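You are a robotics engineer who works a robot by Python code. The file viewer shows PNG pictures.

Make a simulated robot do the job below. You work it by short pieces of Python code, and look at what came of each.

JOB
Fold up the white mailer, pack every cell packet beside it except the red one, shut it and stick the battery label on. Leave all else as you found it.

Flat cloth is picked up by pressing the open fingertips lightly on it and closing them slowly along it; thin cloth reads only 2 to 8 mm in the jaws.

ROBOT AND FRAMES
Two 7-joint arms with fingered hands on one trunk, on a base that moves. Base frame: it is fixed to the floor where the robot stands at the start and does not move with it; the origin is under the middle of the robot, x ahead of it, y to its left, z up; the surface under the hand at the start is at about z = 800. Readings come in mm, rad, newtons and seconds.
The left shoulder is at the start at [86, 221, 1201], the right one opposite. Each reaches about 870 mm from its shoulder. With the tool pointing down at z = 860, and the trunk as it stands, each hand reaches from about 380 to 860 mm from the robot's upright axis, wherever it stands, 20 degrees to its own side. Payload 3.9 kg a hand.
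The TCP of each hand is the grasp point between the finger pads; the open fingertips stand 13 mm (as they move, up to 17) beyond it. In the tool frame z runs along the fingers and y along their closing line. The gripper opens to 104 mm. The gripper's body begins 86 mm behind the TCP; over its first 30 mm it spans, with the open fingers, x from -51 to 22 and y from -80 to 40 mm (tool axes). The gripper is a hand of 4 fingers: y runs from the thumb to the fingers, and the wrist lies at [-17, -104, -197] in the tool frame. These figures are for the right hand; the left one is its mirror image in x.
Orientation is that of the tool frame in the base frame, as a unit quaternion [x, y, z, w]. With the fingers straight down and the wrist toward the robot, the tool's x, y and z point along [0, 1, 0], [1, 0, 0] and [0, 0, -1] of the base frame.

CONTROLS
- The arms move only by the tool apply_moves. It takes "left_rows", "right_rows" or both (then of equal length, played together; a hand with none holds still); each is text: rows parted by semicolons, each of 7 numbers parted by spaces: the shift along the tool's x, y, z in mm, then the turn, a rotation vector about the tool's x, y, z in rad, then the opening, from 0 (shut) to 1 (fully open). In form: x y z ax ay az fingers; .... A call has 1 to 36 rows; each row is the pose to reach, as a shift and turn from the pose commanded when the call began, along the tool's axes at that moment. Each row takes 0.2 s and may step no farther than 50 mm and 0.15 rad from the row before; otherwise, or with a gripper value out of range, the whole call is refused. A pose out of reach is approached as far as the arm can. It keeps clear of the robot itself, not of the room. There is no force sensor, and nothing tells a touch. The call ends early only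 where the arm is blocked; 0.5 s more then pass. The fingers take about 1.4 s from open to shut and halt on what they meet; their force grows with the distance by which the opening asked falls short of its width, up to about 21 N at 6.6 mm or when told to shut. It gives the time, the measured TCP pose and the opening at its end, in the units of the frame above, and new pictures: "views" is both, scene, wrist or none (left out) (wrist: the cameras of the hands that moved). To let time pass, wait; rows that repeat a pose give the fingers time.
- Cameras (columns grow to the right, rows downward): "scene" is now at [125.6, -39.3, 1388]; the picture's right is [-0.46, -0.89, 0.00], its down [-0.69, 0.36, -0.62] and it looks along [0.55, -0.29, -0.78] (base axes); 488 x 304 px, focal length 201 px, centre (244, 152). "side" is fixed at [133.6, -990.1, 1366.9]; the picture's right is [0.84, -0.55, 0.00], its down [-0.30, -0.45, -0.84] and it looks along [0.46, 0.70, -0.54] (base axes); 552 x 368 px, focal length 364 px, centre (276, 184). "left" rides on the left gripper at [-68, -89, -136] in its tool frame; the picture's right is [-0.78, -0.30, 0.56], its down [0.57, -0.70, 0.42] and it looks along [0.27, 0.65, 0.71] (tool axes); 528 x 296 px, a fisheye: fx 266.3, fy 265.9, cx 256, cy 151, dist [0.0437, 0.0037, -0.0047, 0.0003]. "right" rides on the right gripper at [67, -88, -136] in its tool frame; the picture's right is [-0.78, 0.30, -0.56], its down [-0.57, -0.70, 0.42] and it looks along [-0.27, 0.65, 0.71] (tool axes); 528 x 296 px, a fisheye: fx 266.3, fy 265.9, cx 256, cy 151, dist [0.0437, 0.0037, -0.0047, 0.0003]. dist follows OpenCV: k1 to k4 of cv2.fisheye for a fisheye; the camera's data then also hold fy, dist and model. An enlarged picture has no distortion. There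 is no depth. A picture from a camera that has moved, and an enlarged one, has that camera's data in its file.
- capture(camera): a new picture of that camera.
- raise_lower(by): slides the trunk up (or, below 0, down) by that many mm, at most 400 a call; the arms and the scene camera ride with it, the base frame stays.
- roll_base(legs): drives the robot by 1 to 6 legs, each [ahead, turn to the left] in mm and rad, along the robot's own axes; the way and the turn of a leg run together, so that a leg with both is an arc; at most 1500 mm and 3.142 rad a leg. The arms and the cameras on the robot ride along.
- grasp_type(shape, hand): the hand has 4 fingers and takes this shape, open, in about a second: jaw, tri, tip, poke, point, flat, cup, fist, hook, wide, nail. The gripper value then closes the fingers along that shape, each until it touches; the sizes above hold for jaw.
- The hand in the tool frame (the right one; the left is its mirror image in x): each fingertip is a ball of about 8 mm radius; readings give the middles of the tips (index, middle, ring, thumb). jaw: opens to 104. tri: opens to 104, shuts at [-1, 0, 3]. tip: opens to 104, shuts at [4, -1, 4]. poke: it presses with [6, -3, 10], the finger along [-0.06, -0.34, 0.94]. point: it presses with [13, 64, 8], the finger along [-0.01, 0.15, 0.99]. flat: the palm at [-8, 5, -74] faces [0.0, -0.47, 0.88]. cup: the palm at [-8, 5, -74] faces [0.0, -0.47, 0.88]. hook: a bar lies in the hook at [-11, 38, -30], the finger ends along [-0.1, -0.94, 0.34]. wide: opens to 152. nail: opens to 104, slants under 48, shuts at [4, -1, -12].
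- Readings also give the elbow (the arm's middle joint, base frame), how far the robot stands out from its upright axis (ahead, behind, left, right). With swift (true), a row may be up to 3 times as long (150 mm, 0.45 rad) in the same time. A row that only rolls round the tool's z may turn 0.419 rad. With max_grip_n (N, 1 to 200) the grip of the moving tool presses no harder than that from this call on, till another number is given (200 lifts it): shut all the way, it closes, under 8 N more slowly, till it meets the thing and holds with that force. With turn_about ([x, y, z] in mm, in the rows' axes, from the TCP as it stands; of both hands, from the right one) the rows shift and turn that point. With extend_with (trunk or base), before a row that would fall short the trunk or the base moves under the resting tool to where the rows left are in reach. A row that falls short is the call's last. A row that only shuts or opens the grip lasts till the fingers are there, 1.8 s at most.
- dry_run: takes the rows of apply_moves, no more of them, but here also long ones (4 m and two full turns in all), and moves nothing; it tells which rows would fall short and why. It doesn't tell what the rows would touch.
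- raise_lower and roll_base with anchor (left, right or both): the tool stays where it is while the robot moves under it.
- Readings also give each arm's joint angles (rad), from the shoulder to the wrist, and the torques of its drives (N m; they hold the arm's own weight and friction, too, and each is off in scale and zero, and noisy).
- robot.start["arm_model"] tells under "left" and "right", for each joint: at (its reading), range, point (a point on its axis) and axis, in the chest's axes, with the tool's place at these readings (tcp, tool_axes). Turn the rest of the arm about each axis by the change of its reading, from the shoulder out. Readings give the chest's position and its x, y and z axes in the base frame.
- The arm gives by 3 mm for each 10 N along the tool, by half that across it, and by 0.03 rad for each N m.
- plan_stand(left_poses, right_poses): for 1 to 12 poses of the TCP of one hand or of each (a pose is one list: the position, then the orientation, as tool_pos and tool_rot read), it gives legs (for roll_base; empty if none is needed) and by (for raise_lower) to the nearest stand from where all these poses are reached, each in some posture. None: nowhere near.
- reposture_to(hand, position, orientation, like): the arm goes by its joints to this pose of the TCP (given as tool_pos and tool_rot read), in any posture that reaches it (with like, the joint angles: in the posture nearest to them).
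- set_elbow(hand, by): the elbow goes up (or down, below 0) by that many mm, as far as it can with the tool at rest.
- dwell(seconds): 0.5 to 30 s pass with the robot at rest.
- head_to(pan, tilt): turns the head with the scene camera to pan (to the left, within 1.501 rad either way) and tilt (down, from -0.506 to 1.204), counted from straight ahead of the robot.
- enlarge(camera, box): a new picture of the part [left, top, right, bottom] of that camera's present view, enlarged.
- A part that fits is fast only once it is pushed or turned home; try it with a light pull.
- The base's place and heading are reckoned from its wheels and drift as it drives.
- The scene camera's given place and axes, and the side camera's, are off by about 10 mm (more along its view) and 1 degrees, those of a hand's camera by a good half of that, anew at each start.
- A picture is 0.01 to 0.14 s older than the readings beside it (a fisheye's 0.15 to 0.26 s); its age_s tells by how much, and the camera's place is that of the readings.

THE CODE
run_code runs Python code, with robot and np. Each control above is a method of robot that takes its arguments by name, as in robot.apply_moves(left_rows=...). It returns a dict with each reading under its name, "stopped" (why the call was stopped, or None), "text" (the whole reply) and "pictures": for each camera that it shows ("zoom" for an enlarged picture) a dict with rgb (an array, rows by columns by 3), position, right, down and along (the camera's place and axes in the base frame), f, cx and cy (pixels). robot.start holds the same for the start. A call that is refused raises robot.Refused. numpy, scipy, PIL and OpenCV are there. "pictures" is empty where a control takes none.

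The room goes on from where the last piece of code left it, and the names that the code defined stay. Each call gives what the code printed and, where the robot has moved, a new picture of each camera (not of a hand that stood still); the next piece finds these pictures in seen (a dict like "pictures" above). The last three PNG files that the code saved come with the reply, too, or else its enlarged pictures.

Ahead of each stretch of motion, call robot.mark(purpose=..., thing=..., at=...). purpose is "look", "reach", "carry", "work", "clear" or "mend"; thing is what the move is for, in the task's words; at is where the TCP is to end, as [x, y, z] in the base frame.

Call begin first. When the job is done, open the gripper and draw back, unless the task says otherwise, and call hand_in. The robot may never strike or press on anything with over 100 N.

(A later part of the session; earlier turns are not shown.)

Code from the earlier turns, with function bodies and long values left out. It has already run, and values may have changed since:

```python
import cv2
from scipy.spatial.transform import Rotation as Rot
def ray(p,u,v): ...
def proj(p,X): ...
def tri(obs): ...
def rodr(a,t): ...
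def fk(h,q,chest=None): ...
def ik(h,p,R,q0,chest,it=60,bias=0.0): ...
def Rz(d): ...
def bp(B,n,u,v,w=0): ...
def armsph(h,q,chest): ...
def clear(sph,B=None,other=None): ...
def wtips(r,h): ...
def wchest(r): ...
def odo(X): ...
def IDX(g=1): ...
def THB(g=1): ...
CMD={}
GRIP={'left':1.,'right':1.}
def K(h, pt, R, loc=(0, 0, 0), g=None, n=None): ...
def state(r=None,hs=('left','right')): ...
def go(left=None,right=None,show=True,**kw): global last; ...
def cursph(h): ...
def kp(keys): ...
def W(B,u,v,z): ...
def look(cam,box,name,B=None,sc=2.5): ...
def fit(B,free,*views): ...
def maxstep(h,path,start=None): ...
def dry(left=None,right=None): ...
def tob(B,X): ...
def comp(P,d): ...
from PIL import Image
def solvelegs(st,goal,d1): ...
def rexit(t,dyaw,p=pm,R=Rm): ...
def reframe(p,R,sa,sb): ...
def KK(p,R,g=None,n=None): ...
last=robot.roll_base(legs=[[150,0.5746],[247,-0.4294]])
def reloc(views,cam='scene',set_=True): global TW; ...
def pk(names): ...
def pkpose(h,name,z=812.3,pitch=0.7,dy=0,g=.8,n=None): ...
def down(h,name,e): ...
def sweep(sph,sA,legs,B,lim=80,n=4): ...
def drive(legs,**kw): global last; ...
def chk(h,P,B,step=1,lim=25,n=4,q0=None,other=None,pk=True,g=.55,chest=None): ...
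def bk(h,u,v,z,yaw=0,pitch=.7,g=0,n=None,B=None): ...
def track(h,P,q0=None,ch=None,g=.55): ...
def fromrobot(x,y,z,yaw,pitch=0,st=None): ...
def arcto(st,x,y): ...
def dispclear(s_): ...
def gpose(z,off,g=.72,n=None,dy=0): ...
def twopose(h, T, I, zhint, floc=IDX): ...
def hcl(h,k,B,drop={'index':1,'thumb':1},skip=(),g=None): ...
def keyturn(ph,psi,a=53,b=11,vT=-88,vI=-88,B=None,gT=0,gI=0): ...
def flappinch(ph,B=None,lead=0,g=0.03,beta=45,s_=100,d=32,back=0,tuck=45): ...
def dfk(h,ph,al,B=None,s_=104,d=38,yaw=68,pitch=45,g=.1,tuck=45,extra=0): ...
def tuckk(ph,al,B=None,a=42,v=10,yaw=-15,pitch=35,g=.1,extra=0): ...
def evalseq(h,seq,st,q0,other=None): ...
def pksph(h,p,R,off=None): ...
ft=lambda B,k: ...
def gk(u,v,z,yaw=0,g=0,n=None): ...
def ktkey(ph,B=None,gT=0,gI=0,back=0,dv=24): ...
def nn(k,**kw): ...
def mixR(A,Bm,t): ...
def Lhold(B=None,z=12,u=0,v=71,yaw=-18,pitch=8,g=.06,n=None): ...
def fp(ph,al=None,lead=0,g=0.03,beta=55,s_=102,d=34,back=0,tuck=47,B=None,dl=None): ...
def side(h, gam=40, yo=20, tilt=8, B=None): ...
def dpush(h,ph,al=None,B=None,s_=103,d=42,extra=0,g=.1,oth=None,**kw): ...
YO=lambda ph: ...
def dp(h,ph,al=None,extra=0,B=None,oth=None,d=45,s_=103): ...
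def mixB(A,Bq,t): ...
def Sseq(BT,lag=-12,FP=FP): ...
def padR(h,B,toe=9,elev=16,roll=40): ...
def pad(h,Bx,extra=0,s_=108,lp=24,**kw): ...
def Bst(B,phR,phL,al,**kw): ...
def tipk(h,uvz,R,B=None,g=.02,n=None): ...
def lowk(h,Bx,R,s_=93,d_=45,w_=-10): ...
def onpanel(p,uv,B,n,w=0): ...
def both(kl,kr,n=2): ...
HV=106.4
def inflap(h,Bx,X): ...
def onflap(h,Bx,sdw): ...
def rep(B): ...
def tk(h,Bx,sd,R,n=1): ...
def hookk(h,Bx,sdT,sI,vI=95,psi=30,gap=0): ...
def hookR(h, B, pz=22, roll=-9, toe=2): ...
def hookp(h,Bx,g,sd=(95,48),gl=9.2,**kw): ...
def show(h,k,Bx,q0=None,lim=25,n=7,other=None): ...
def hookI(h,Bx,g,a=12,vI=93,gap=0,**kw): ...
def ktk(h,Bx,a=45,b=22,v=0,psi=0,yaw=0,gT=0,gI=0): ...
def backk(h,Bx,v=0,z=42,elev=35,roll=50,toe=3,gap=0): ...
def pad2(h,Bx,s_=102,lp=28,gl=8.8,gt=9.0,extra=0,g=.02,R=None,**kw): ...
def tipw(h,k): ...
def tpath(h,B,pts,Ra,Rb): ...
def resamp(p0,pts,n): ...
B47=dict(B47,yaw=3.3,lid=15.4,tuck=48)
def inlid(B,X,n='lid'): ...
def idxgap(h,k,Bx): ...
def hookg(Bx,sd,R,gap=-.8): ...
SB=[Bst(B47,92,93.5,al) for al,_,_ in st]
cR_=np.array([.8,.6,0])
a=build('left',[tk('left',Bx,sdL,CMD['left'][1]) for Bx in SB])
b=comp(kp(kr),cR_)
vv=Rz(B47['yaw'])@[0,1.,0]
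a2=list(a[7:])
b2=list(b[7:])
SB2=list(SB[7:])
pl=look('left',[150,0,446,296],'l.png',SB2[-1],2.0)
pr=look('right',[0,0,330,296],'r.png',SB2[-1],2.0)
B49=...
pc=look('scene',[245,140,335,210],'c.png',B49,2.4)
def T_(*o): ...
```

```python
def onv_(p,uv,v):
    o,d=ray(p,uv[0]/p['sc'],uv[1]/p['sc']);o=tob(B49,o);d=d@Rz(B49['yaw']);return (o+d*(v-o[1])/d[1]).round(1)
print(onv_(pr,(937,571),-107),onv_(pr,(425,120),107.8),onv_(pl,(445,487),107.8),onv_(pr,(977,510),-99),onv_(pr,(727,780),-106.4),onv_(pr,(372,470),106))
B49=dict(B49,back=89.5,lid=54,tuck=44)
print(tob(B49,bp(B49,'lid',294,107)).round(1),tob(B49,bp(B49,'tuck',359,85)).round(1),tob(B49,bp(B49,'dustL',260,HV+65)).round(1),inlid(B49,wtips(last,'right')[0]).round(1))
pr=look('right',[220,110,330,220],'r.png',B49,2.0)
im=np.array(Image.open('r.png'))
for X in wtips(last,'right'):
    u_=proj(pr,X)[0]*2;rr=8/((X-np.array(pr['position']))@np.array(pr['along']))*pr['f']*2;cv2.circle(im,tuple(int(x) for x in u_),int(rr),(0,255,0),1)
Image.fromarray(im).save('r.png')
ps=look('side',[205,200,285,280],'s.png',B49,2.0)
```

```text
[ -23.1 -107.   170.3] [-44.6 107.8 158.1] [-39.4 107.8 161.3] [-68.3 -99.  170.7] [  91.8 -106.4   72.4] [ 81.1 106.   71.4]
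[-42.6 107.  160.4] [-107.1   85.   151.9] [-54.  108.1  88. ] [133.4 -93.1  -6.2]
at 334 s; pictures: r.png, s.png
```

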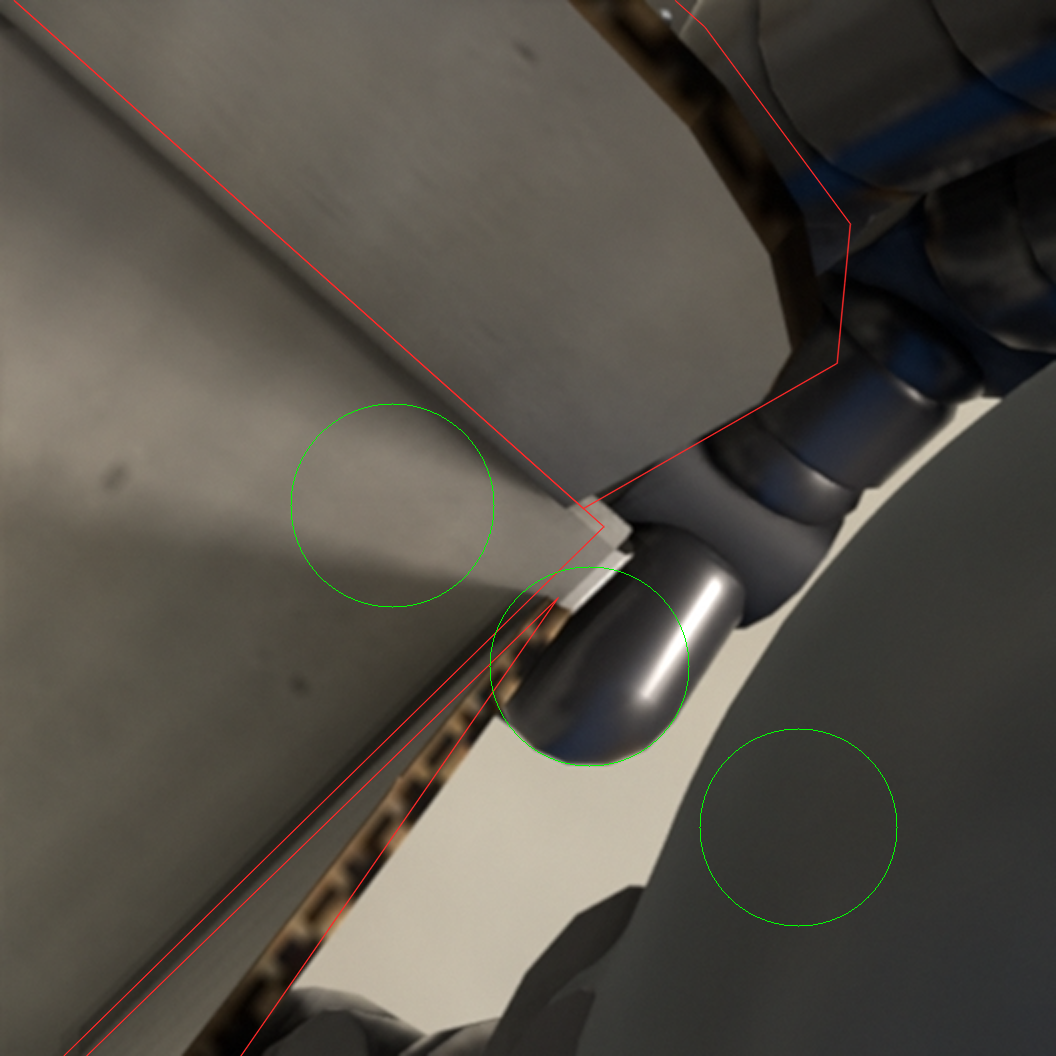

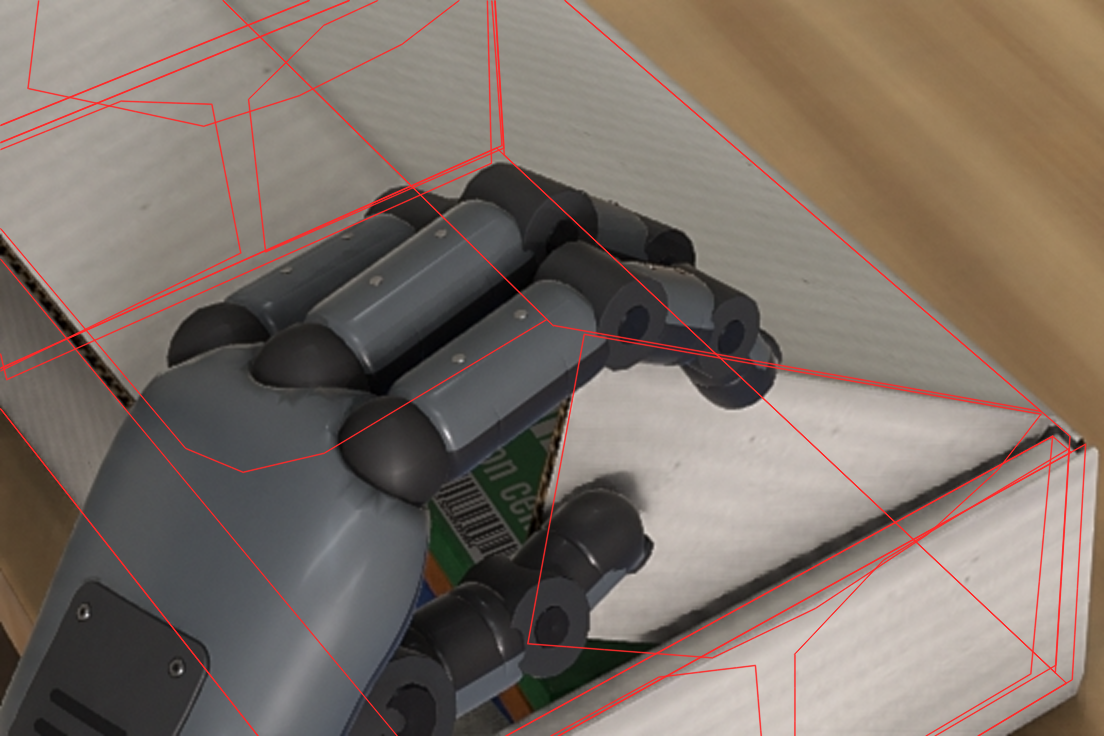

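```python
from scipy.optimize import brentq
def kt2(Bx,a=44,g=.46,v=0,gT=0,gI=0,rT=9.2,rI=8.6,h='left',yaw=0):
    # thumb tip on the tuck at a, index and middle tips on the lid top; tool x along the crease
    T=bp(Bx,'tuck',294+a,v,-rT-gT);F_=np.array([0,8+51.5*g,4.]);Tl=THB(g);L=np.linalg.norm(F_-Tl)
    b=brentq(lambda b:np.linalg.norm(bp(Bx,'lid',294-b,v,-rI-gI)-T)-L,-25,110);I=bp(Bx,'lid',294-b,v,-rI-gI)
    y=(I-T)/L;x=Rz(Bx['yaw'])@[0,1.,0];R=np.c_[x,y,np.cross(x,y)]@rodr(np.array([1.,0,0]),-np.arctan2(F_[2]-Tl[2],F_[1]-Tl[1]))
    k=K(h,T,R,Tl,g=g,n=1);k['b']=b;return k
def Bt(B,al,ph): return dict(B,lid=180-al-B['back'],tuck=ph)
oR=cursph('right')
for al,ph,g in ((36,43,.52),(34,50,.52),(32,70,.5),(30,90,.47),(27,102,.46),(21,101,.46)):
    Bx=Bt(B49,al,ph);k=kt2(Bx,g=g);print(al,ph,'b %.0f'%k['b'],'pitch %.0f'%np.degrees(np.arccos(-k['R'][2,2])),tob(Bx,tipw('left',k)).round(),tob(Bx,bp(Bx,'tuck',359,0)).round(),end=' ');show('left',k,Bx,other=oR if al>33 else None,lim=30,n=9)
```

```text
36 43 b 24 pitch 7 [-88.   0. 163.] [-108.    0.  151.] left g 0.52 [ 1.   0.1 -1.4  1.8  0.4 -1.6  1.6]  idx [-19. -10. 153.] thumb/tuck:-2 index/lid:-1 mid/lid:-1 ring/lid:2 ring/tuck:15 index/tuck:16 mid/tuck:16
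34 50 b 24 pitch 1 [-91.  -0. 152.] [-109.   -0.  137.] left g 0.52 [ 0.9  0.1 -1.5  1.8  0.2 -1.6  1.6]  idx [-21. -10. 149.] thumb/tuck:-2 index/lid:-1 mid/lid:-1 ring/lid:2 ring/tuck:16 mid/tuck:16 index/tuck:16
32 70 b 26 pitch 14 [-90.   0. 131.] [-100.    0.  111.] left g 0.50 [ 0.7  0.1 -1.6  1.8 -0.2 -1.6  1.6]  idx [-23.  -9. 145.] thumb/tuck:-1 mid/lid:-1 index/lid:-1 ring/lid:2 ring/tuck:16 mid/tuck:17 index/tuck:17
30 90 b 29 pitch 26 [-82.  -0. 113.] [-84.  -0.  90.] left g 0.47 [ 0.7  0.1 -1.7  1.7 -0.5 -1.5  1.7]  idx [-23.  -9. 140.] thumb/tuck:-1 mid/lid:-1 index/lid:-1 ring/lid:1 ring/tuck:18 index/tuck:20 mid/tuck:20
27 102 b 35 pitch 32 [-76.   0. 100.] [-72.   0.  77.] left g 0.46 [ 0.6  0.1 -1.7  1.6 -0.6 -1.5  1.8]  idx [-21.  -9. 132.] thumb/tuck:-1 mid/lid:-1 index/lid:-1 ring/lid:1 thumb/front:17 ring/tuck:24 index/tuck:24 mid/tuck:24
21 101 b 34 pitch 38 [-78.   0.  84.] [-73.   0.  62.] left g 0.46 [ 0.6  0.1 -1.7  1.5 -0.8 -1.5  1.8]  idx [-27.  -9. 122.] thumb/tuck:-1 index/lid:-1 mid/lid:-1 ring/lid:1 thumb/front:2 ring/tuck:23 index/tuck:23 mid/tuck:23
at 334 s; pictures: none, as the robot has not moved
```

```python
B50=Bt(B49,36,43)
kH=kt2(Bt(B49,34.5,54),g=.52)
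kA=kt2(Bt(B49,36,46),g=.52);kA=dict(kA,p=kA['p']+[0,0,14])
RLc=CMD['left'][1];tL0=tob(B49,CMD['left'][0]+RLc@THB(.02));eA=tob(B49,tipw('left',kA));print(tL0.round(),eA.round(),Rot.from_matrix(kA['R']@RLc.T).magnitude())
pts=[(-14,136,96,.02,.02),(-26,150,122,.12,.08),(-44,150,160,.3,.2),(-64,122,192,.52,.34),(-80,72,200,.75,.45),(-88,22,192,.93,.52),(*eA,1,.52)]
a=tpath('left',B49,resamp((*tL0,0,.02),pts,12),RLc,kA['R']);print(maxstep('left',a))
a+=kp([kt2(Bt(B49,36,46),g=.52,gT=5,gI=5),kt2(Bt(B49,35.5,48),g=.52),kH])
chk('left',a,B50,pk=False,lim=30,n=5,other=oR);dry(left=a)
```

```text
[ -9. 119.  89.] [-88.   0. 175.] 1.2030533764937332
(33.6, 0.166)
0 [ -7. 136.  97.] [ 0.4  0.5 -1.6  1.6 -1.  -1.3  2.8]  thumb/dustL:9 thumb/brL:12 thumb/outL:12 thumb/inL:15 index/dustL:19
1 [-11. 146. 104.] [ 0.4  0.5 -1.5  1.6 -1.1 -1.2  2.7]  thumb/dustL:19 thumb/brL:23 thumb/outL:23 thumb/inL:27 index/dustL:29
2 [-16. 156. 121.] [ 0.3  0.6 -1.4  1.7 -1.1 -1.2  2.6]  thumb/dustL:29
3 [-22. 158. 141.] [ 0.2  0.6 -1.3  1.9 -1.  -1.1  2.3]  
4 [-29. 159. 166.] [ 0.2  0.6 -1.2  2.  -0.8 -1.1  2. ]  
5 [-36. 149. 188.] [ 0.2  0.5 -1.2  2.1 -0.6 -1.2  1.8]  
6 [-42. 127. 201.] [ 0.3  0.4 -1.2  2.2 -0.4 -1.4  1.5]  thumb/tuck:29
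7 [-47.  96. 205.] [ 0.4  0.3 -1.2  2.1 -0.3 -1.5  1.4]  
8 [-50.  62. 203.] [ 0.4  0.2 -1.2  2.  -0.2 -1.7  1.3]  
9 [-53.  30. 195.] [ 0.5  0.  -1.2  1.9 -0.1 -1.7  1.2]  thumb/tuck:29 mid/lid:30 mid/tuck:30
10 [-53.  11. 186.] [ 0.6 -0.  -1.2  1.8 -0.  -1.7  1.2]  mid/lid:21 thumb/tuck:21 index/lid:21 mid/tuck:22 index/tuck:22
11 [-53.   0. 173.] [ 0.6 -0.  -1.3  1.8  0.  -1.7  1.2]  thumb/tuck:10 index/lid:10 mid/lid:10 ring/lid:14 index/tuck:16
12 [-54.   0. 165.] [ 0.6 -0.  -1.3  1.8  0.  -1.7  1.3]  thumb/tuck:1 mid/lid:4 index/lid:4 ring/lid:7 index/tuck:14
13 [-54.   0. 157.] [ 0.6  0.  -1.3  1.7  0.  -1.7  1.3]  thumb/tuck:-7 mid/lid:-2 index/lid:-2 ring/lid:1 ring/tuck:15
14 [-55.   0. 153.] [ 0.6  0.  -1.4  1.8 -0.1 -1.6  1.3]  thumb/tuck:-7 mid/lid:-4 index/lid:-4 ring/lid:-1 ring/tuck:14
dry: every row is in reach
at 334 s; pictures: scene, side
```

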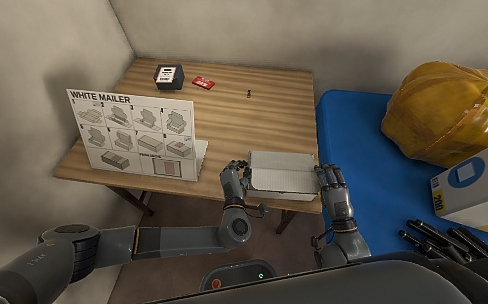

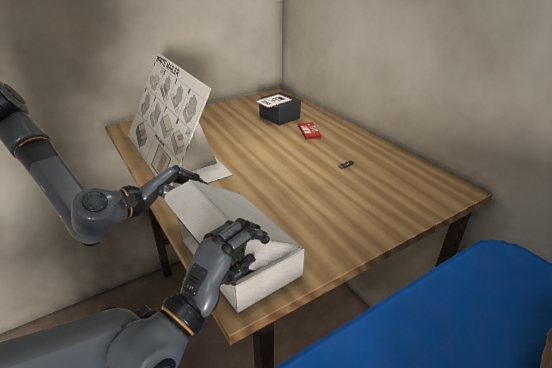

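```python
a=tpath('left',B49,resamp((*tL0,0,.02),pts,14),RLc,kA['R'])
a+=kp([kt2(Bt(B49,36,45),g=.52,gT=5,gI=5),kt2(Bt(B49,35.3,49),g=.52),kt2(Bt(B49,34,55),g=.52)]);print(maxstep('left',a))
robot.mark(purpose='reach',thing='tuck flap of the white mailer',at=odo(a[-1][0]))
go(left=a)
B50=Bt(B49,34,55)
for n_,X in zip(('idx','mid','ring'),wtips(last,'left')): print(n_,inlid(B50,X).round(1))
print('thumb',inlid(B50,wtips(last,'left')[3],'tuck').round(1))
pc=look('scene',[235,125,345,215],'c.png',B50,2.4)
pr=look('right',[0,0,330,296],'r.png',B50,2.0)
pl=look('left',[180,0,528,296],'l.png',B50,2.0)
```

```text
(29.8, 0.142)
left tcp [ 317.5 -481.2  952.8] err [-0.4 -1.   1.9] rot err [-0.3  0.5  0. ] w 53.5 q [ 1.03  0.15 -1.59  1.84  0.29 -1.59  1.74] el [180.5, -126.3, 1154.5] 
   tips [[352.4, -489.4, 950.2], [351.2, -468.3, 950.2], [349.8, -446.4, 954.7], [281.3, -483.6, 949.5]] loc [[-10.4, 34.2, 3.7], [10.7, 34.4, 3.6], [32.6, 34.5, -1.0], [-0.1, -36.3, 2.2]] tau [10.88, -3.28, 7.45, 5.14, -1.17, -0.06, 0.18]
chest z 1304.3 clock 338.1 stopped None
idx [124.3 -11.3  -9.6]
mid [124.2   9.8  -9.7]
ring [126.7  31.7 -13.4]
thumb [ 44.9  -1.1 -11.2]
at 338 s; pictures: scene, right, left, side, c.png, r.png, l.png
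```

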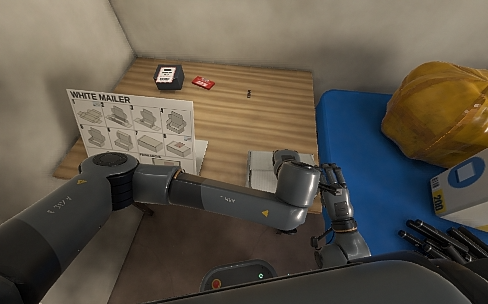

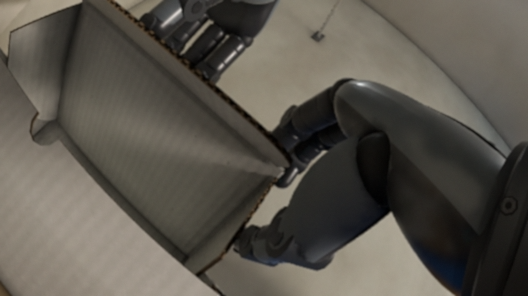

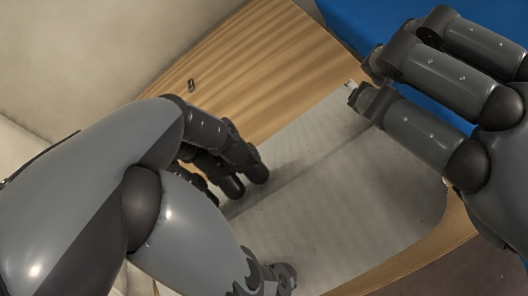

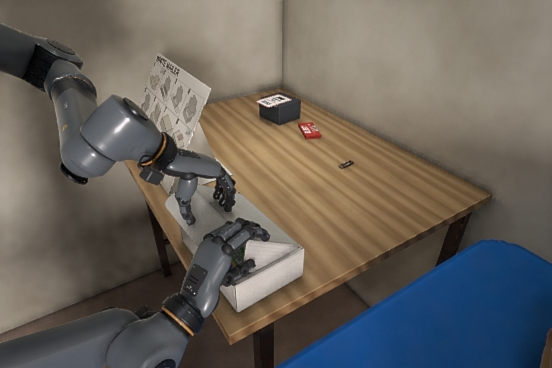

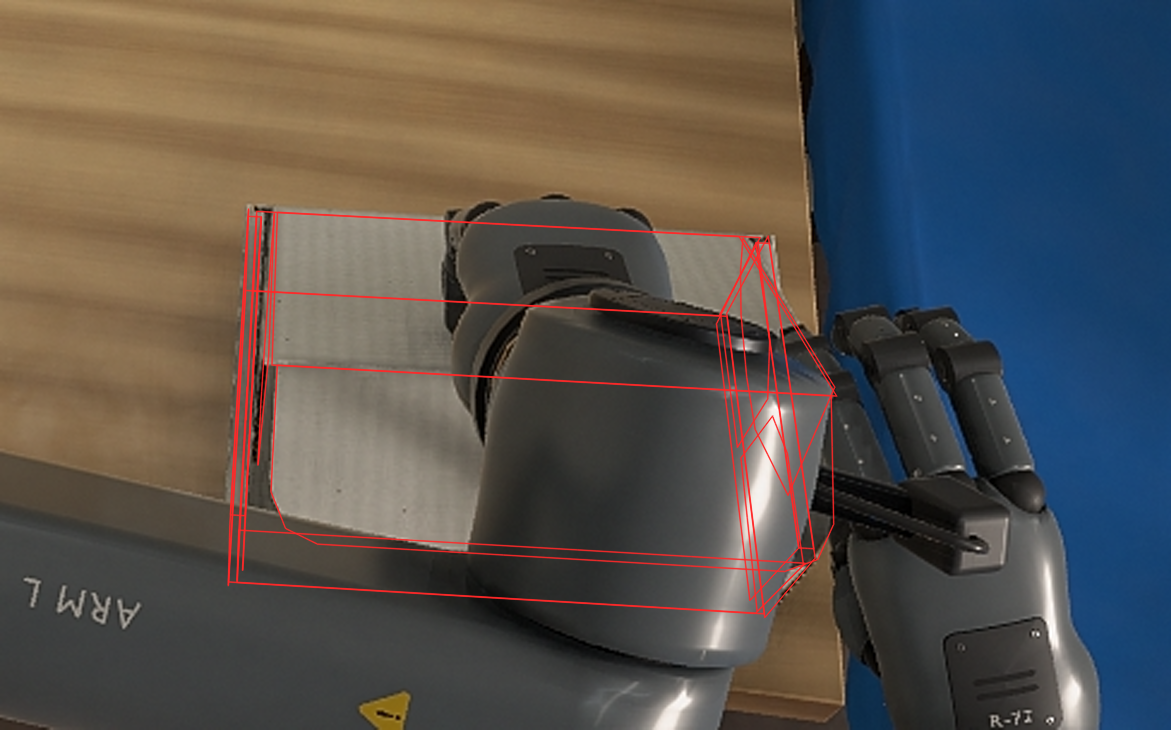

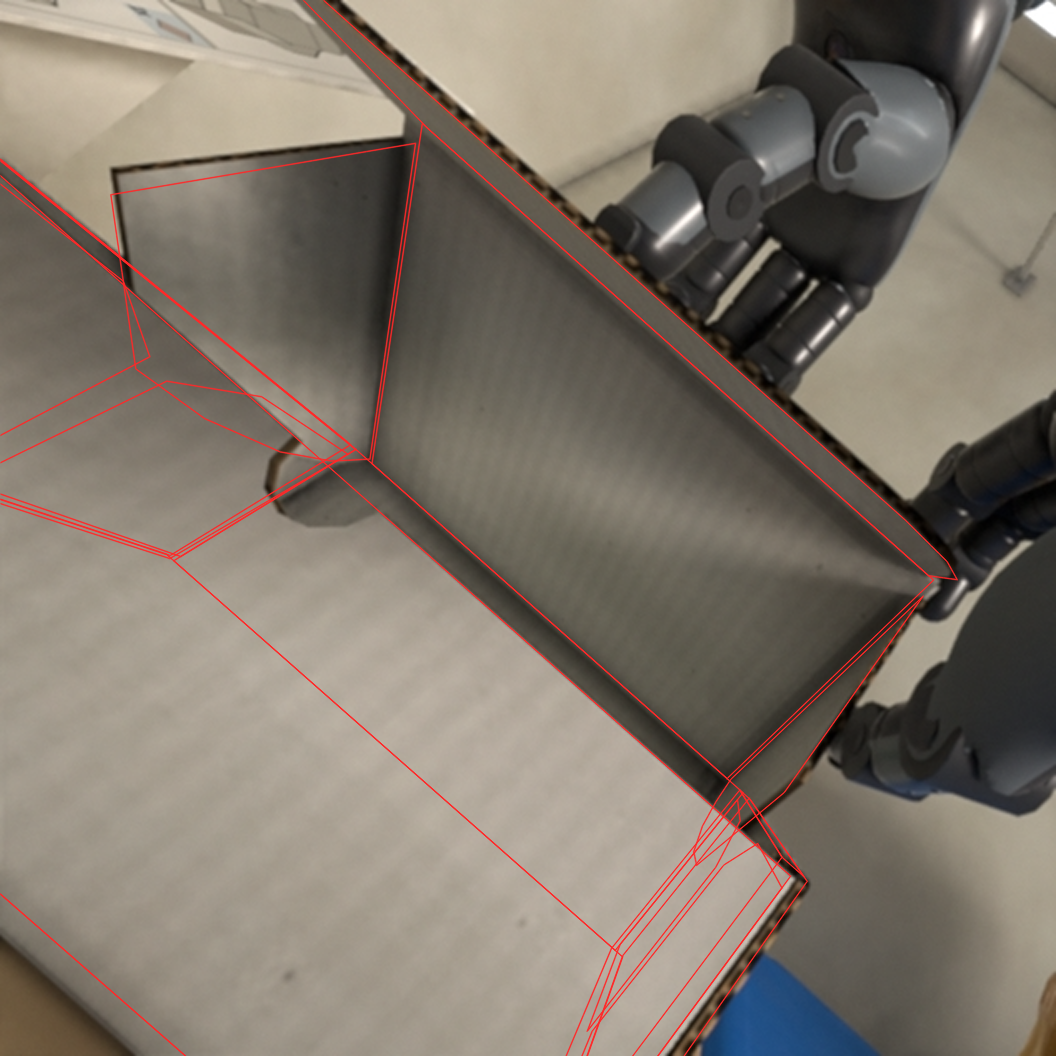

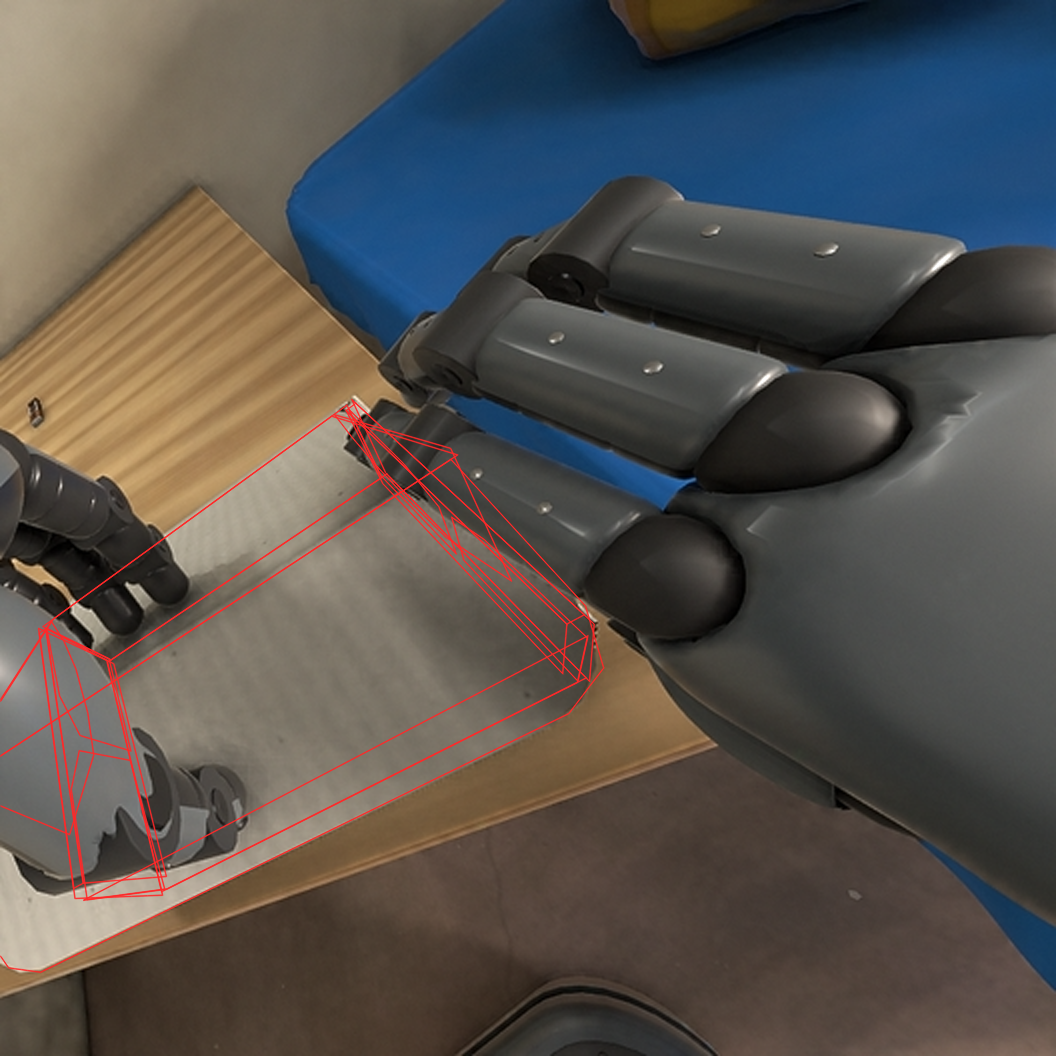

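```python
oL=cursph('left');RRc=CMD['right'][1]
def backk(Bx,v=0,z=42,elev=35,roll=50,toe=3,gap=0):
    R=padR('right',dict(Bx,yaw=Bx['yaw']+90),toe=toe,elev=elev,roll=roll)
    return K('right',bp(Bx,'back',75.3+z,v,-9.4-gap),R,THB(.02),g=.02,n=1)
for el in (40,50,60,75):
  for ro in (50,70,90):
    k=backk(B50,v=8,z=45,elev=el,roll=ro,toe=8);R=k['R'];q=np.array(last['right_joint angles'])
    for t in np.linspace(0,1,12):
        p_=CMD['right'][0]*(1-t)+k['p']*t+np.array([0,-120,60])*np.sin(np.pi*t);q,e=ik('right',p_,mixR(RRc,R,t),q,wchest(last),it=25,bias=.05)
    print(el,ro,'rot %.2f'%Rot.from_matrix(R@RRc.T).magnitude(),end=' ');show('right',k,B50,q0=q,other=oL,lim=40,n=7)
```

```text
40 50 rot 1.65 right g 0.02 [ 0.7  1.  -1.4  1.1 -0.2  0.9  1.7]  idx [90. 26. 53.] thumb/back:-2 thumb/lid:1 index/back:5 index/lid:14 mid/back:18 ring/table:25 mid/lid:31
40 70 rot 1.76 right g 0.02 [ 0.8  1.  -1.6  1.1 -0.   0.8  2. ]  idx [96. 25. 50.] thumb/back:-2 thumb/lid:1 index/back:10 ring/table:17 mid/back:18 index/lid:21 ring/back:28
40 90 rot 1.91 right g 0.02 [ 0.9  1.  -1.8  1.2  0.1  0.7  2.2]  idx [99. 22. 46.] thumb/back:-2 thumb/lid:1 ring/table:11 index/back:14 mid/back:16 ring/back:19 mid/table:23
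50 50 rot 1.64 right g 0.02 [ 0.8  1.1 -1.6  1.2 -0.2  0.7  1.8]  idx [90. 27. 50.] thumb/back:-2 thumb/lid:-0 index/back:5 index/lid:16 mid/back:18 ring/table:26 mid/table:32
50 70 rot 1.72 right g 0.02 [ 1.   1.1 -1.9  1.3  0.   0.6  2. ]  idx [96. 25. 47.] thumb/back:-3 thumb/lid:-0 index/back:10 mid/back:18 ring/table:19 index/lid:23 mid/table:28
50 90 rot 1.85 right g 0.02 [ 1.2  1.  -2.3  1.4  0.5  0.5  2.1]  idx [99. 21. 44.] thumb/back:-3 thumb/lid:-0 index/back:14 ring/table:14 mid/back:16 ring/back:20 mid/table:24
60 50 rot 1.64 right g 0.02 [ 1.1  1.1 -2.   1.3 -0.2  0.5  1.9]  idx [90. 27. 46.] thumb/back:-3 thumb/lid:-1 index/back:5 index/lid:17 mid/back:18 ring/table:27 mid/table:31
60 70 rot 1.69 right g 0.02 [ 0.9  1.1 -1.4  1.6  1.9 -0.6  0.1]  idx [96. 25. 45.] thumb/back:-3 thumb/lid:-1 index/back:10 mid/back:18 ring/table:22 index/lid:25 mid/table:27
60 90 rot 1.80 right g 0.02 [ 0.4  1.  -0.8  1.6  1.4 -0.9  0.5]  idx [100.  21.  42.] thumb/back:-3 thumb/lid:-2 index/back:14 mid/back:16 ring/table:18 ring/back:21 mid/table:24
75 50 rot 1.67 right g 0.02 [ 0.7  1.  -1.2  1.7  1.4 -0.8  0.1]  idx [90. 27. 42.] thumb/back:-4 thumb/lid:-3 index/back:5 mid/back:18 index/lid:21 palm/o_mid:23 palm/o_index:24
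75 70 rot 1.68 right g 0.02 [ 0.5  0.9 -0.9  1.6  1.1 -1.   0.4]  idx [96. 24. 41.] thumb/back:-4 thumb/lid:-3 index/back:10 mid/back:19 fore/o_palm:20 fore/o_index:20 ring/table:26
75 90 rot 1.74 right g 0.02 [ 0.3  0.7 -0.6  1.6  0.9 -1.2  0.7]  idx [100.  19.  39.] thumb/back:-4 thumb/lid:-4 fore/o_index:10 fore/o_palm:11 index/back:14 mid/back:17 ring/back:21
at 338 s; pictures: none, as the robot has not moved
```

```python
kB=backk(B50,v=8,z=45,elev=42,roll=50,toe=6,gap=3)
tR0=tob(B50,CMD['right'][0]+RRc@THB(GRIP['right']));eB=tob(B50,tipw('right',kB));print(tR0.round(),eB.round())
pts=[(-46,-128,109,0,.42),(-42,-160,120,.08,.4),(-15,-190,135,.25,.3),(40,-190,142,.47,.18),(95,-150,135,.68,.08),(118,-90,108,.86,.02),(112,-30,72,.97,.02),(*eB,1,.02)]
b=tpath('right',B50,resamp((*tR0,0,GRIP['right']),pts,20),RRc,kB['R']);print(maxstep('right',b))
chk('right',b,B50,pk=False,lim=40,n=5,other=oL);dry(right=b)
```

```text
[ -43. -117.  106.] [88.  8. 46.]
(30.0, 0.146)
0 [ -38. -112.  135.] [-0.8  0.3 -0.2  1.9  0.1  0.8 -0.2]  thumb/dustR:2 index/lid:4 index/tuck:6 index/dustR:7 mid/dustR:11
1 [ -39. -118.  136.] [-0.8  0.3 -0.2  1.9  0.2  0.8 -0.2]  index/lid:5 index/dustR:6 thumb/dustR:7 index/tuck:7 mid/dustR:15
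2 [ -39. -125.  139.] [-0.8  0.3 -0.2  1.9  0.2  0.8 -0.2]  index/dustR:7 index/lid:8 index/tuck:10 thumb/dustR:15 mid/dustR:21
3 [ -36. -139.  142.] [-0.8  0.3 -0.2  1.9  0.2  0.8 -0.1]  index/dustR:16 index/lid:17 index/tuck:20 thumb/dustR:29 mid/dustR:34
4 [ -33. -153.  147.] [-0.9  0.4 -0.1  2.   0.2  0.7 -0. ]  index/dustR:29 index/lid:30 index/tuck:34
5 [ -25. -168.  151.] [-0.9  0.5 -0.1  2.   0.2  0.6  0.1]  
6 [ -12. -180.  154.] [-0.9  0.6 -0.   2.   0.2  0.6  0.2]  
7 [   5. -183.  155.] [-0.8  0.8 -0.   2.   0.2  0.5  0.3]  
8 [  27. -183.  156.] [-0.8  1.  -0.   1.9  0.2  0.4  0.5]  
9 [  50. -183.  155.] [-0.7  1.2 -0.1  1.9  0.3  0.4  0.7]  
10 [  74. -174.  151.] [-0.5  1.4 -0.3  1.8  0.3  0.5  0.8]  
11 [  96. -154.  145.] [-0.1  1.5 -0.7  1.7  0.3  0.5  1. ]  
12 [ 110. -133.  138.] [ 0.2  1.5 -0.9  1.6  0.1  0.6  1.3]  
13 [ 120. -110.  126.] [ 0.4  1.4 -1.1  1.4 -0.   0.7  1.5]  
14 [125. -84. 113.] [ 0.6  1.3 -1.3  1.3 -0.1  0.7  1.6]  
15 [124. -59.  98.] [ 0.6  1.2 -1.3  1.2 -0.2  0.8  1.7]  thumb/back:36 thumb/lid:36
16 [121. -34.  82.] [ 0.7  1.1 -1.4  1.1 -0.2  0.8  1.7]  thumb/back:28 thumb/lid:28 index/back:36 index/lid:36
17 [116. -15.  70.] [ 0.7  1.1 -1.4  1.1 -0.2  0.8  1.8]  thumb/back:22 thumb/lid:22 index/back:30 index/lid:30
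18 [107.   2.  59.] [ 0.7  1.  -1.4  1.1 -0.2  0.8  1.8]  thumb/back:12 thumb/lid:12 index/back:21 index/lid:23 mid/back:33
19 [95. 14. 50.] [ 0.7  1.  -1.4  1.1 -0.2  0.8  1.8]  thumb/back:0 thumb/lid:3 index/back:8 index/lid:18 mid/back:21
dry: every row is in reach
at 338 s; pictures: scene, side
```

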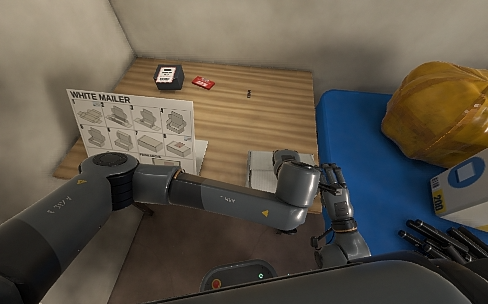

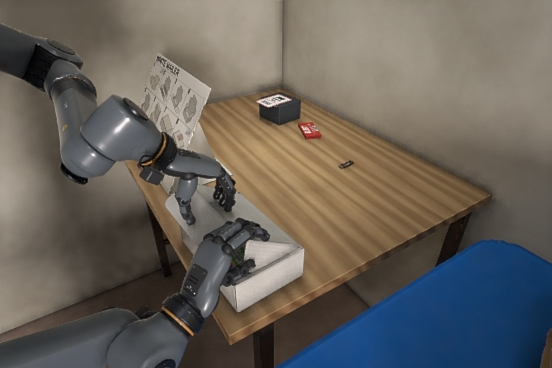

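```python
q=np.array(last['right_joint angles']);ch=wchest(last)
for i,(p_,R_,g_) in enumerate(b):
    q,e=ik('right',p_,R_,q,ch,it=25,bias=.05)
    if i>=6 and i%2==1:
        out=[]
        for sgn in (1,-1):
            qq=q.copy();prev=None
            for j in range(14):
                sp=armsph('right',qq,ch);c=min(v for (k_,n_),v in clear(sp).items() if n_=='cam');el=sp['upper'][0][-1]
                out.append((round(el[2]),round(el[1]),round(c)))
                pp,RR,P,A=fk('right',qq,ch);J=np.vstack([np.cross(A,pp-P).T/300,A.T]);nv=np.linalg.svd(J)[2][-1]
                if prev is None: nv*=sgn*np.sign(nv[2])
                elif nv@prev<0: nv=-nv
                prev=nv;qq,e=ik('right',p_,R_,qq+nv*.2,ch,it=8)
        print(i,'mine',out[0],'worst',min(out,key=lambda a:a[2]))
```

```text
7 mine (1164, -827, 242) worst (1321, -882, 33)
9 mine (1219, -876, 127) worst (1323, -880, 33)
11 mine (1259, -872, 69) worst (1303, -864, 53)
13 mine (1247, -838, 105) worst (1269, -834, 99)
15 mine (1222, -797, 162) worst (1245, -792, 159)
17 mine (1199, -763, 208) worst (1222, -758, 205)
19 mine (1186, -755, 220) worst (1198, -753, 218)
at 338 s; pictures: none, as the robot has not moved
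```

```python
robot.mark(purpose='reach',thing='back wall of the white mailer',at=odo(b[-1][0]))
go(right=b)
print(tob(B50,wtips(last,'right')[3]).round(1))
pc=look('scene',[235,115,345,215],'c.png',B50,2.4)
pl=look('left',[180,0,528,296],'l.png',B50,2.0)
ps=look('side',[160,150,340,320],'s.png',B50,2.0)
```

```text
right tcp [ 467.4 -458.2  849.2] err [ 0.3 -1.9 -0.4] rot err [-0.1 -0.  -0.3] w 2.1 q [ 0.68  1.02 -1.4   1.11 -0.25  0.79  1.8 ] el [241.5, -760.4, 1182.2] 
   tips [[465.1, -447.3, 851.0], [479.3, -453.6, 840.7], [493.3, -462.4, 832.4], [461.4, -465.3, 845.5]] loc [[7.1, 7.9, 4.0], [-11.5, 9.4, 3.9], [-29.8, 9.0, 1.3], [-0.6, -9.6, 2.6]] tau [11.43, 9.5, 6.78, 1.54, 0.76, 0.48, 0.0]
chest z 1303.7 clock 342.6 stopped None
[88.5  5.9 45.5]
at 343 s; pictures: scene, right, side, c.png, l.png, s.png
```

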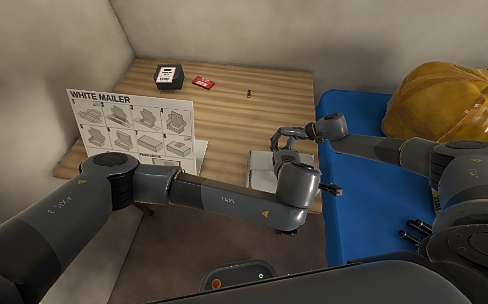

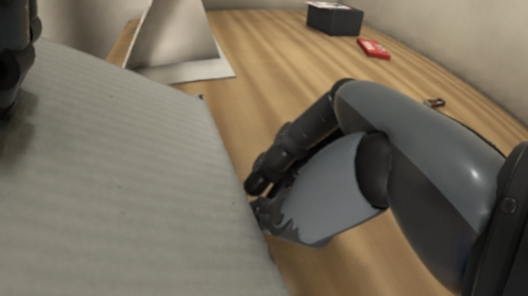

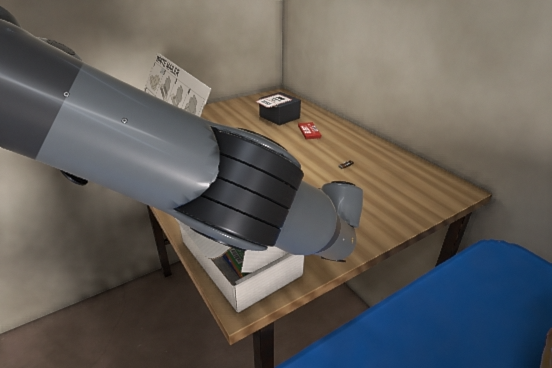

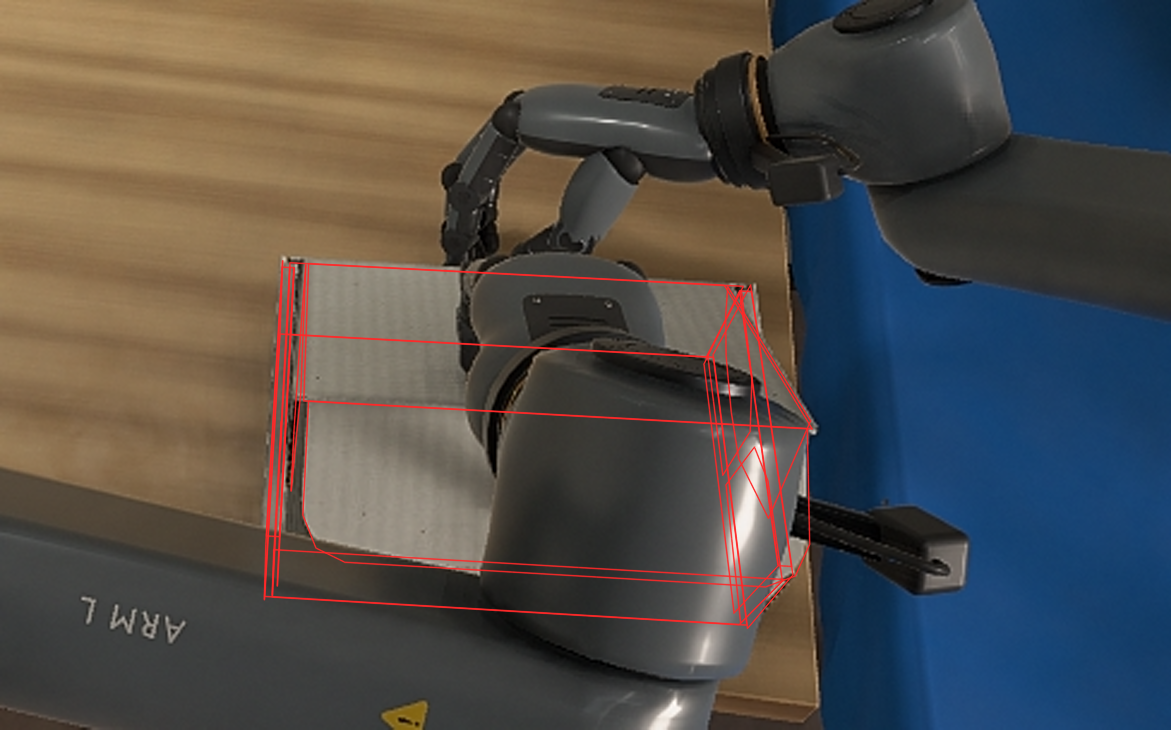

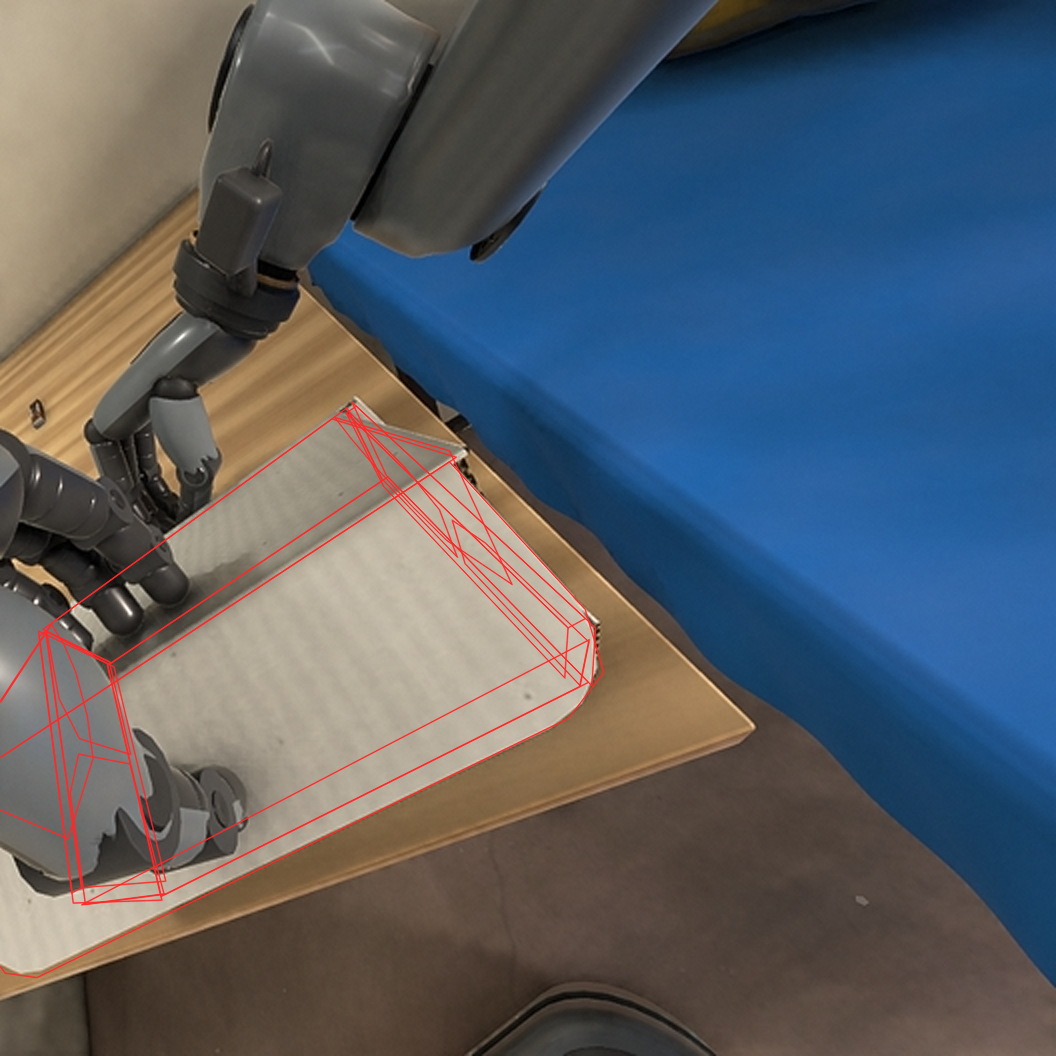

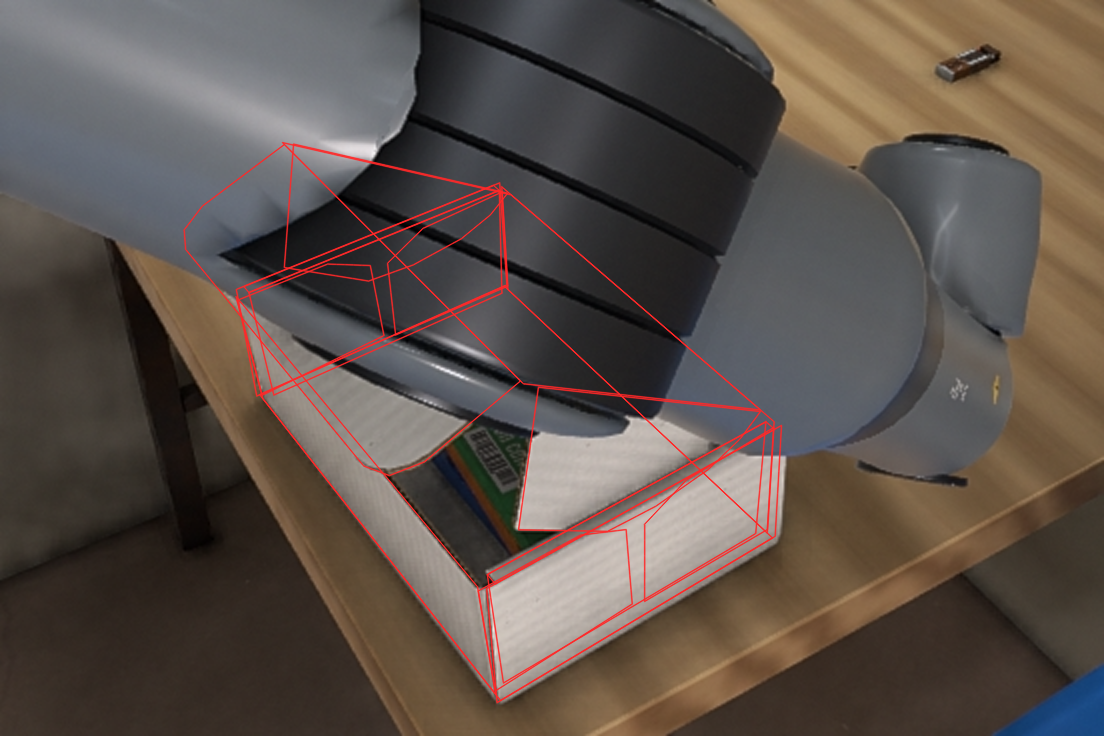

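```python
def Bsh(B,du): p=W(B,du,0,0);return dict(B,x=p[0],y=p[1])
st=[(33.5,60,0),(33,66,1),(32.3,72,2.5),(31.6,78,3.5),(31,84,4),(30.4,89,4.5),(29.8,93,5),(29.2,97,5),(28.6,100,5),(28,102,5)]
SB=[Bt(Bsh(B49,du),al,ph) for al,ph,du in st];cL_=np.array([.5,.8,-1.2])
ks=[kt2(Bx,a=44,g=.52) for Bx in SB];a=comp(kp(ks),cL_);print(maxstep('left',a),[round(k['b']) for k in ks])
chk('left',a,SB,pk=False,lim=30,n=8,other=cursph('right'),step=3)
if dry(left=a):
    robot.mark(purpose='work',thing='tuck flap of the white mailer',at=odo(a[-1][0]))
    go(left=a);state(hs=('right',))
    for n_,X in zip(('idx','mid','ring'),wtips(last,'left')): print(n_,inlid(SB[-1],X).round(1))
    print('thumb',inlid(SB[-1],wtips(last,'left')[3],'tuck').round(1),tob(SB[-1],wtips(last,'right')[3]).round(1))
    pc=look('scene',[235,115,345,215],'c.png',SB[-1],2.4)
    pl=look('left',[180,0,528,296],'l.png',SB[-1],2.0)
    ps=look('side',[170,210,310,320],'s.png',SB[-1],2.0)
```

```text
(4.8, 0.063) [26, 27, 29, 31, 34, 36, 39, 41, 44, 45]
0 [-55.   1. 146.] [ 1.   0.2 -1.6  1.8  0.2 -1.6  1.8]  thumb/tuck:-3 mid/lid:-2 index/lid:-2 ring/lid:1 ring/tuck:17 index/tuck:18 mid/tuck:18
3 [-53.   1. 134.] [ 0.9  0.1 -1.7  1.8 -0.1 -1.6  1.8]  thumb/tuck:-3 index/lid:-2 mid/lid:-2 ring/lid:1 ring/tuck:21 index/tuck:23 mid/tuck:23
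6 [-47.   1. 124.] [ 0.8  0.1 -1.7  1.7 -0.3 -1.5  1.7]  thumb/tuck:-2 mid/lid:-2 index/lid:-2 ring/lid:1 thumb/front:27 ring/tuck:28 index/tuck:29 mid/tuck:29
9 [-43.   1. 117.] [ 0.6  0.1 -1.6  1.6 -0.5 -1.5  1.7]  thumb/tuck:-2 mid/lid:-2 index/lid:-2 ring/lid:1 thumb/front:19
dry: every row is in reach
left tcp [ 333.1 -479.9  919.9] err [-2.1 -1.5  3.2] rot err [-0.1  0.2  0. ] w 54.6 q [ 1.03  0.1  -1.86  1.68 -0.12 -1.58  2.  ] el [175.6, -141.7, 1145.6] 
   tips [[366.5, -488.2, 930.3], [365.3, -467.1, 930.4], [362.2, -445.4, 934.6], [300.8, -482.0, 903.3]] loc [[-10.4, 34.2, 3.7], [10.7, 34.4, 3.6], [32.6, 34.5, -1.0], [-0.1, -36.3, 2.2]] tau [10.94, -1.64, 6.94, 3.14, -1.17, -0.53, 0.23]
chest z 1304.1 clock 345.1 stopped None
right tcp [ 467.8 -458.5  850. ] err [ 0.7 -2.2  0.4] rot err [-0.2 -0.1 -0. ] w 1.3 q [ 0.68  1.01 -1.4   1.1  -0.25  0.8   1.79] el [245.8, -758.4, 1186.0] 
   tips [[465.5, -447.6, 851.8], [479.7, -453.8, 841.5], [493.8, -462.5, 833.2], [461.5, -464.4, 847.2]] loc [[7.1, 7.9, 4.0], [-11.5, 9.4, 3.9], [-29.8, 9.0, 1.3], [0.6, -8.7, 2.5]] tau [11.05, 8.38, 5.67, 2.09, 0.42, 0.99, 0.11]
chest z 1304.1 clock 345.1 stopped None
idx [105.2 -11.   -9.3]
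mid [105.1  10.1  -9.5]
ring [108.6  32.  -12.4]
thumb [ 43.6  -0.8 -11.9] [83.7  6.7 47.2]
at 345 s; pictures: scene, left, side, c.png, l.png, s.png
```

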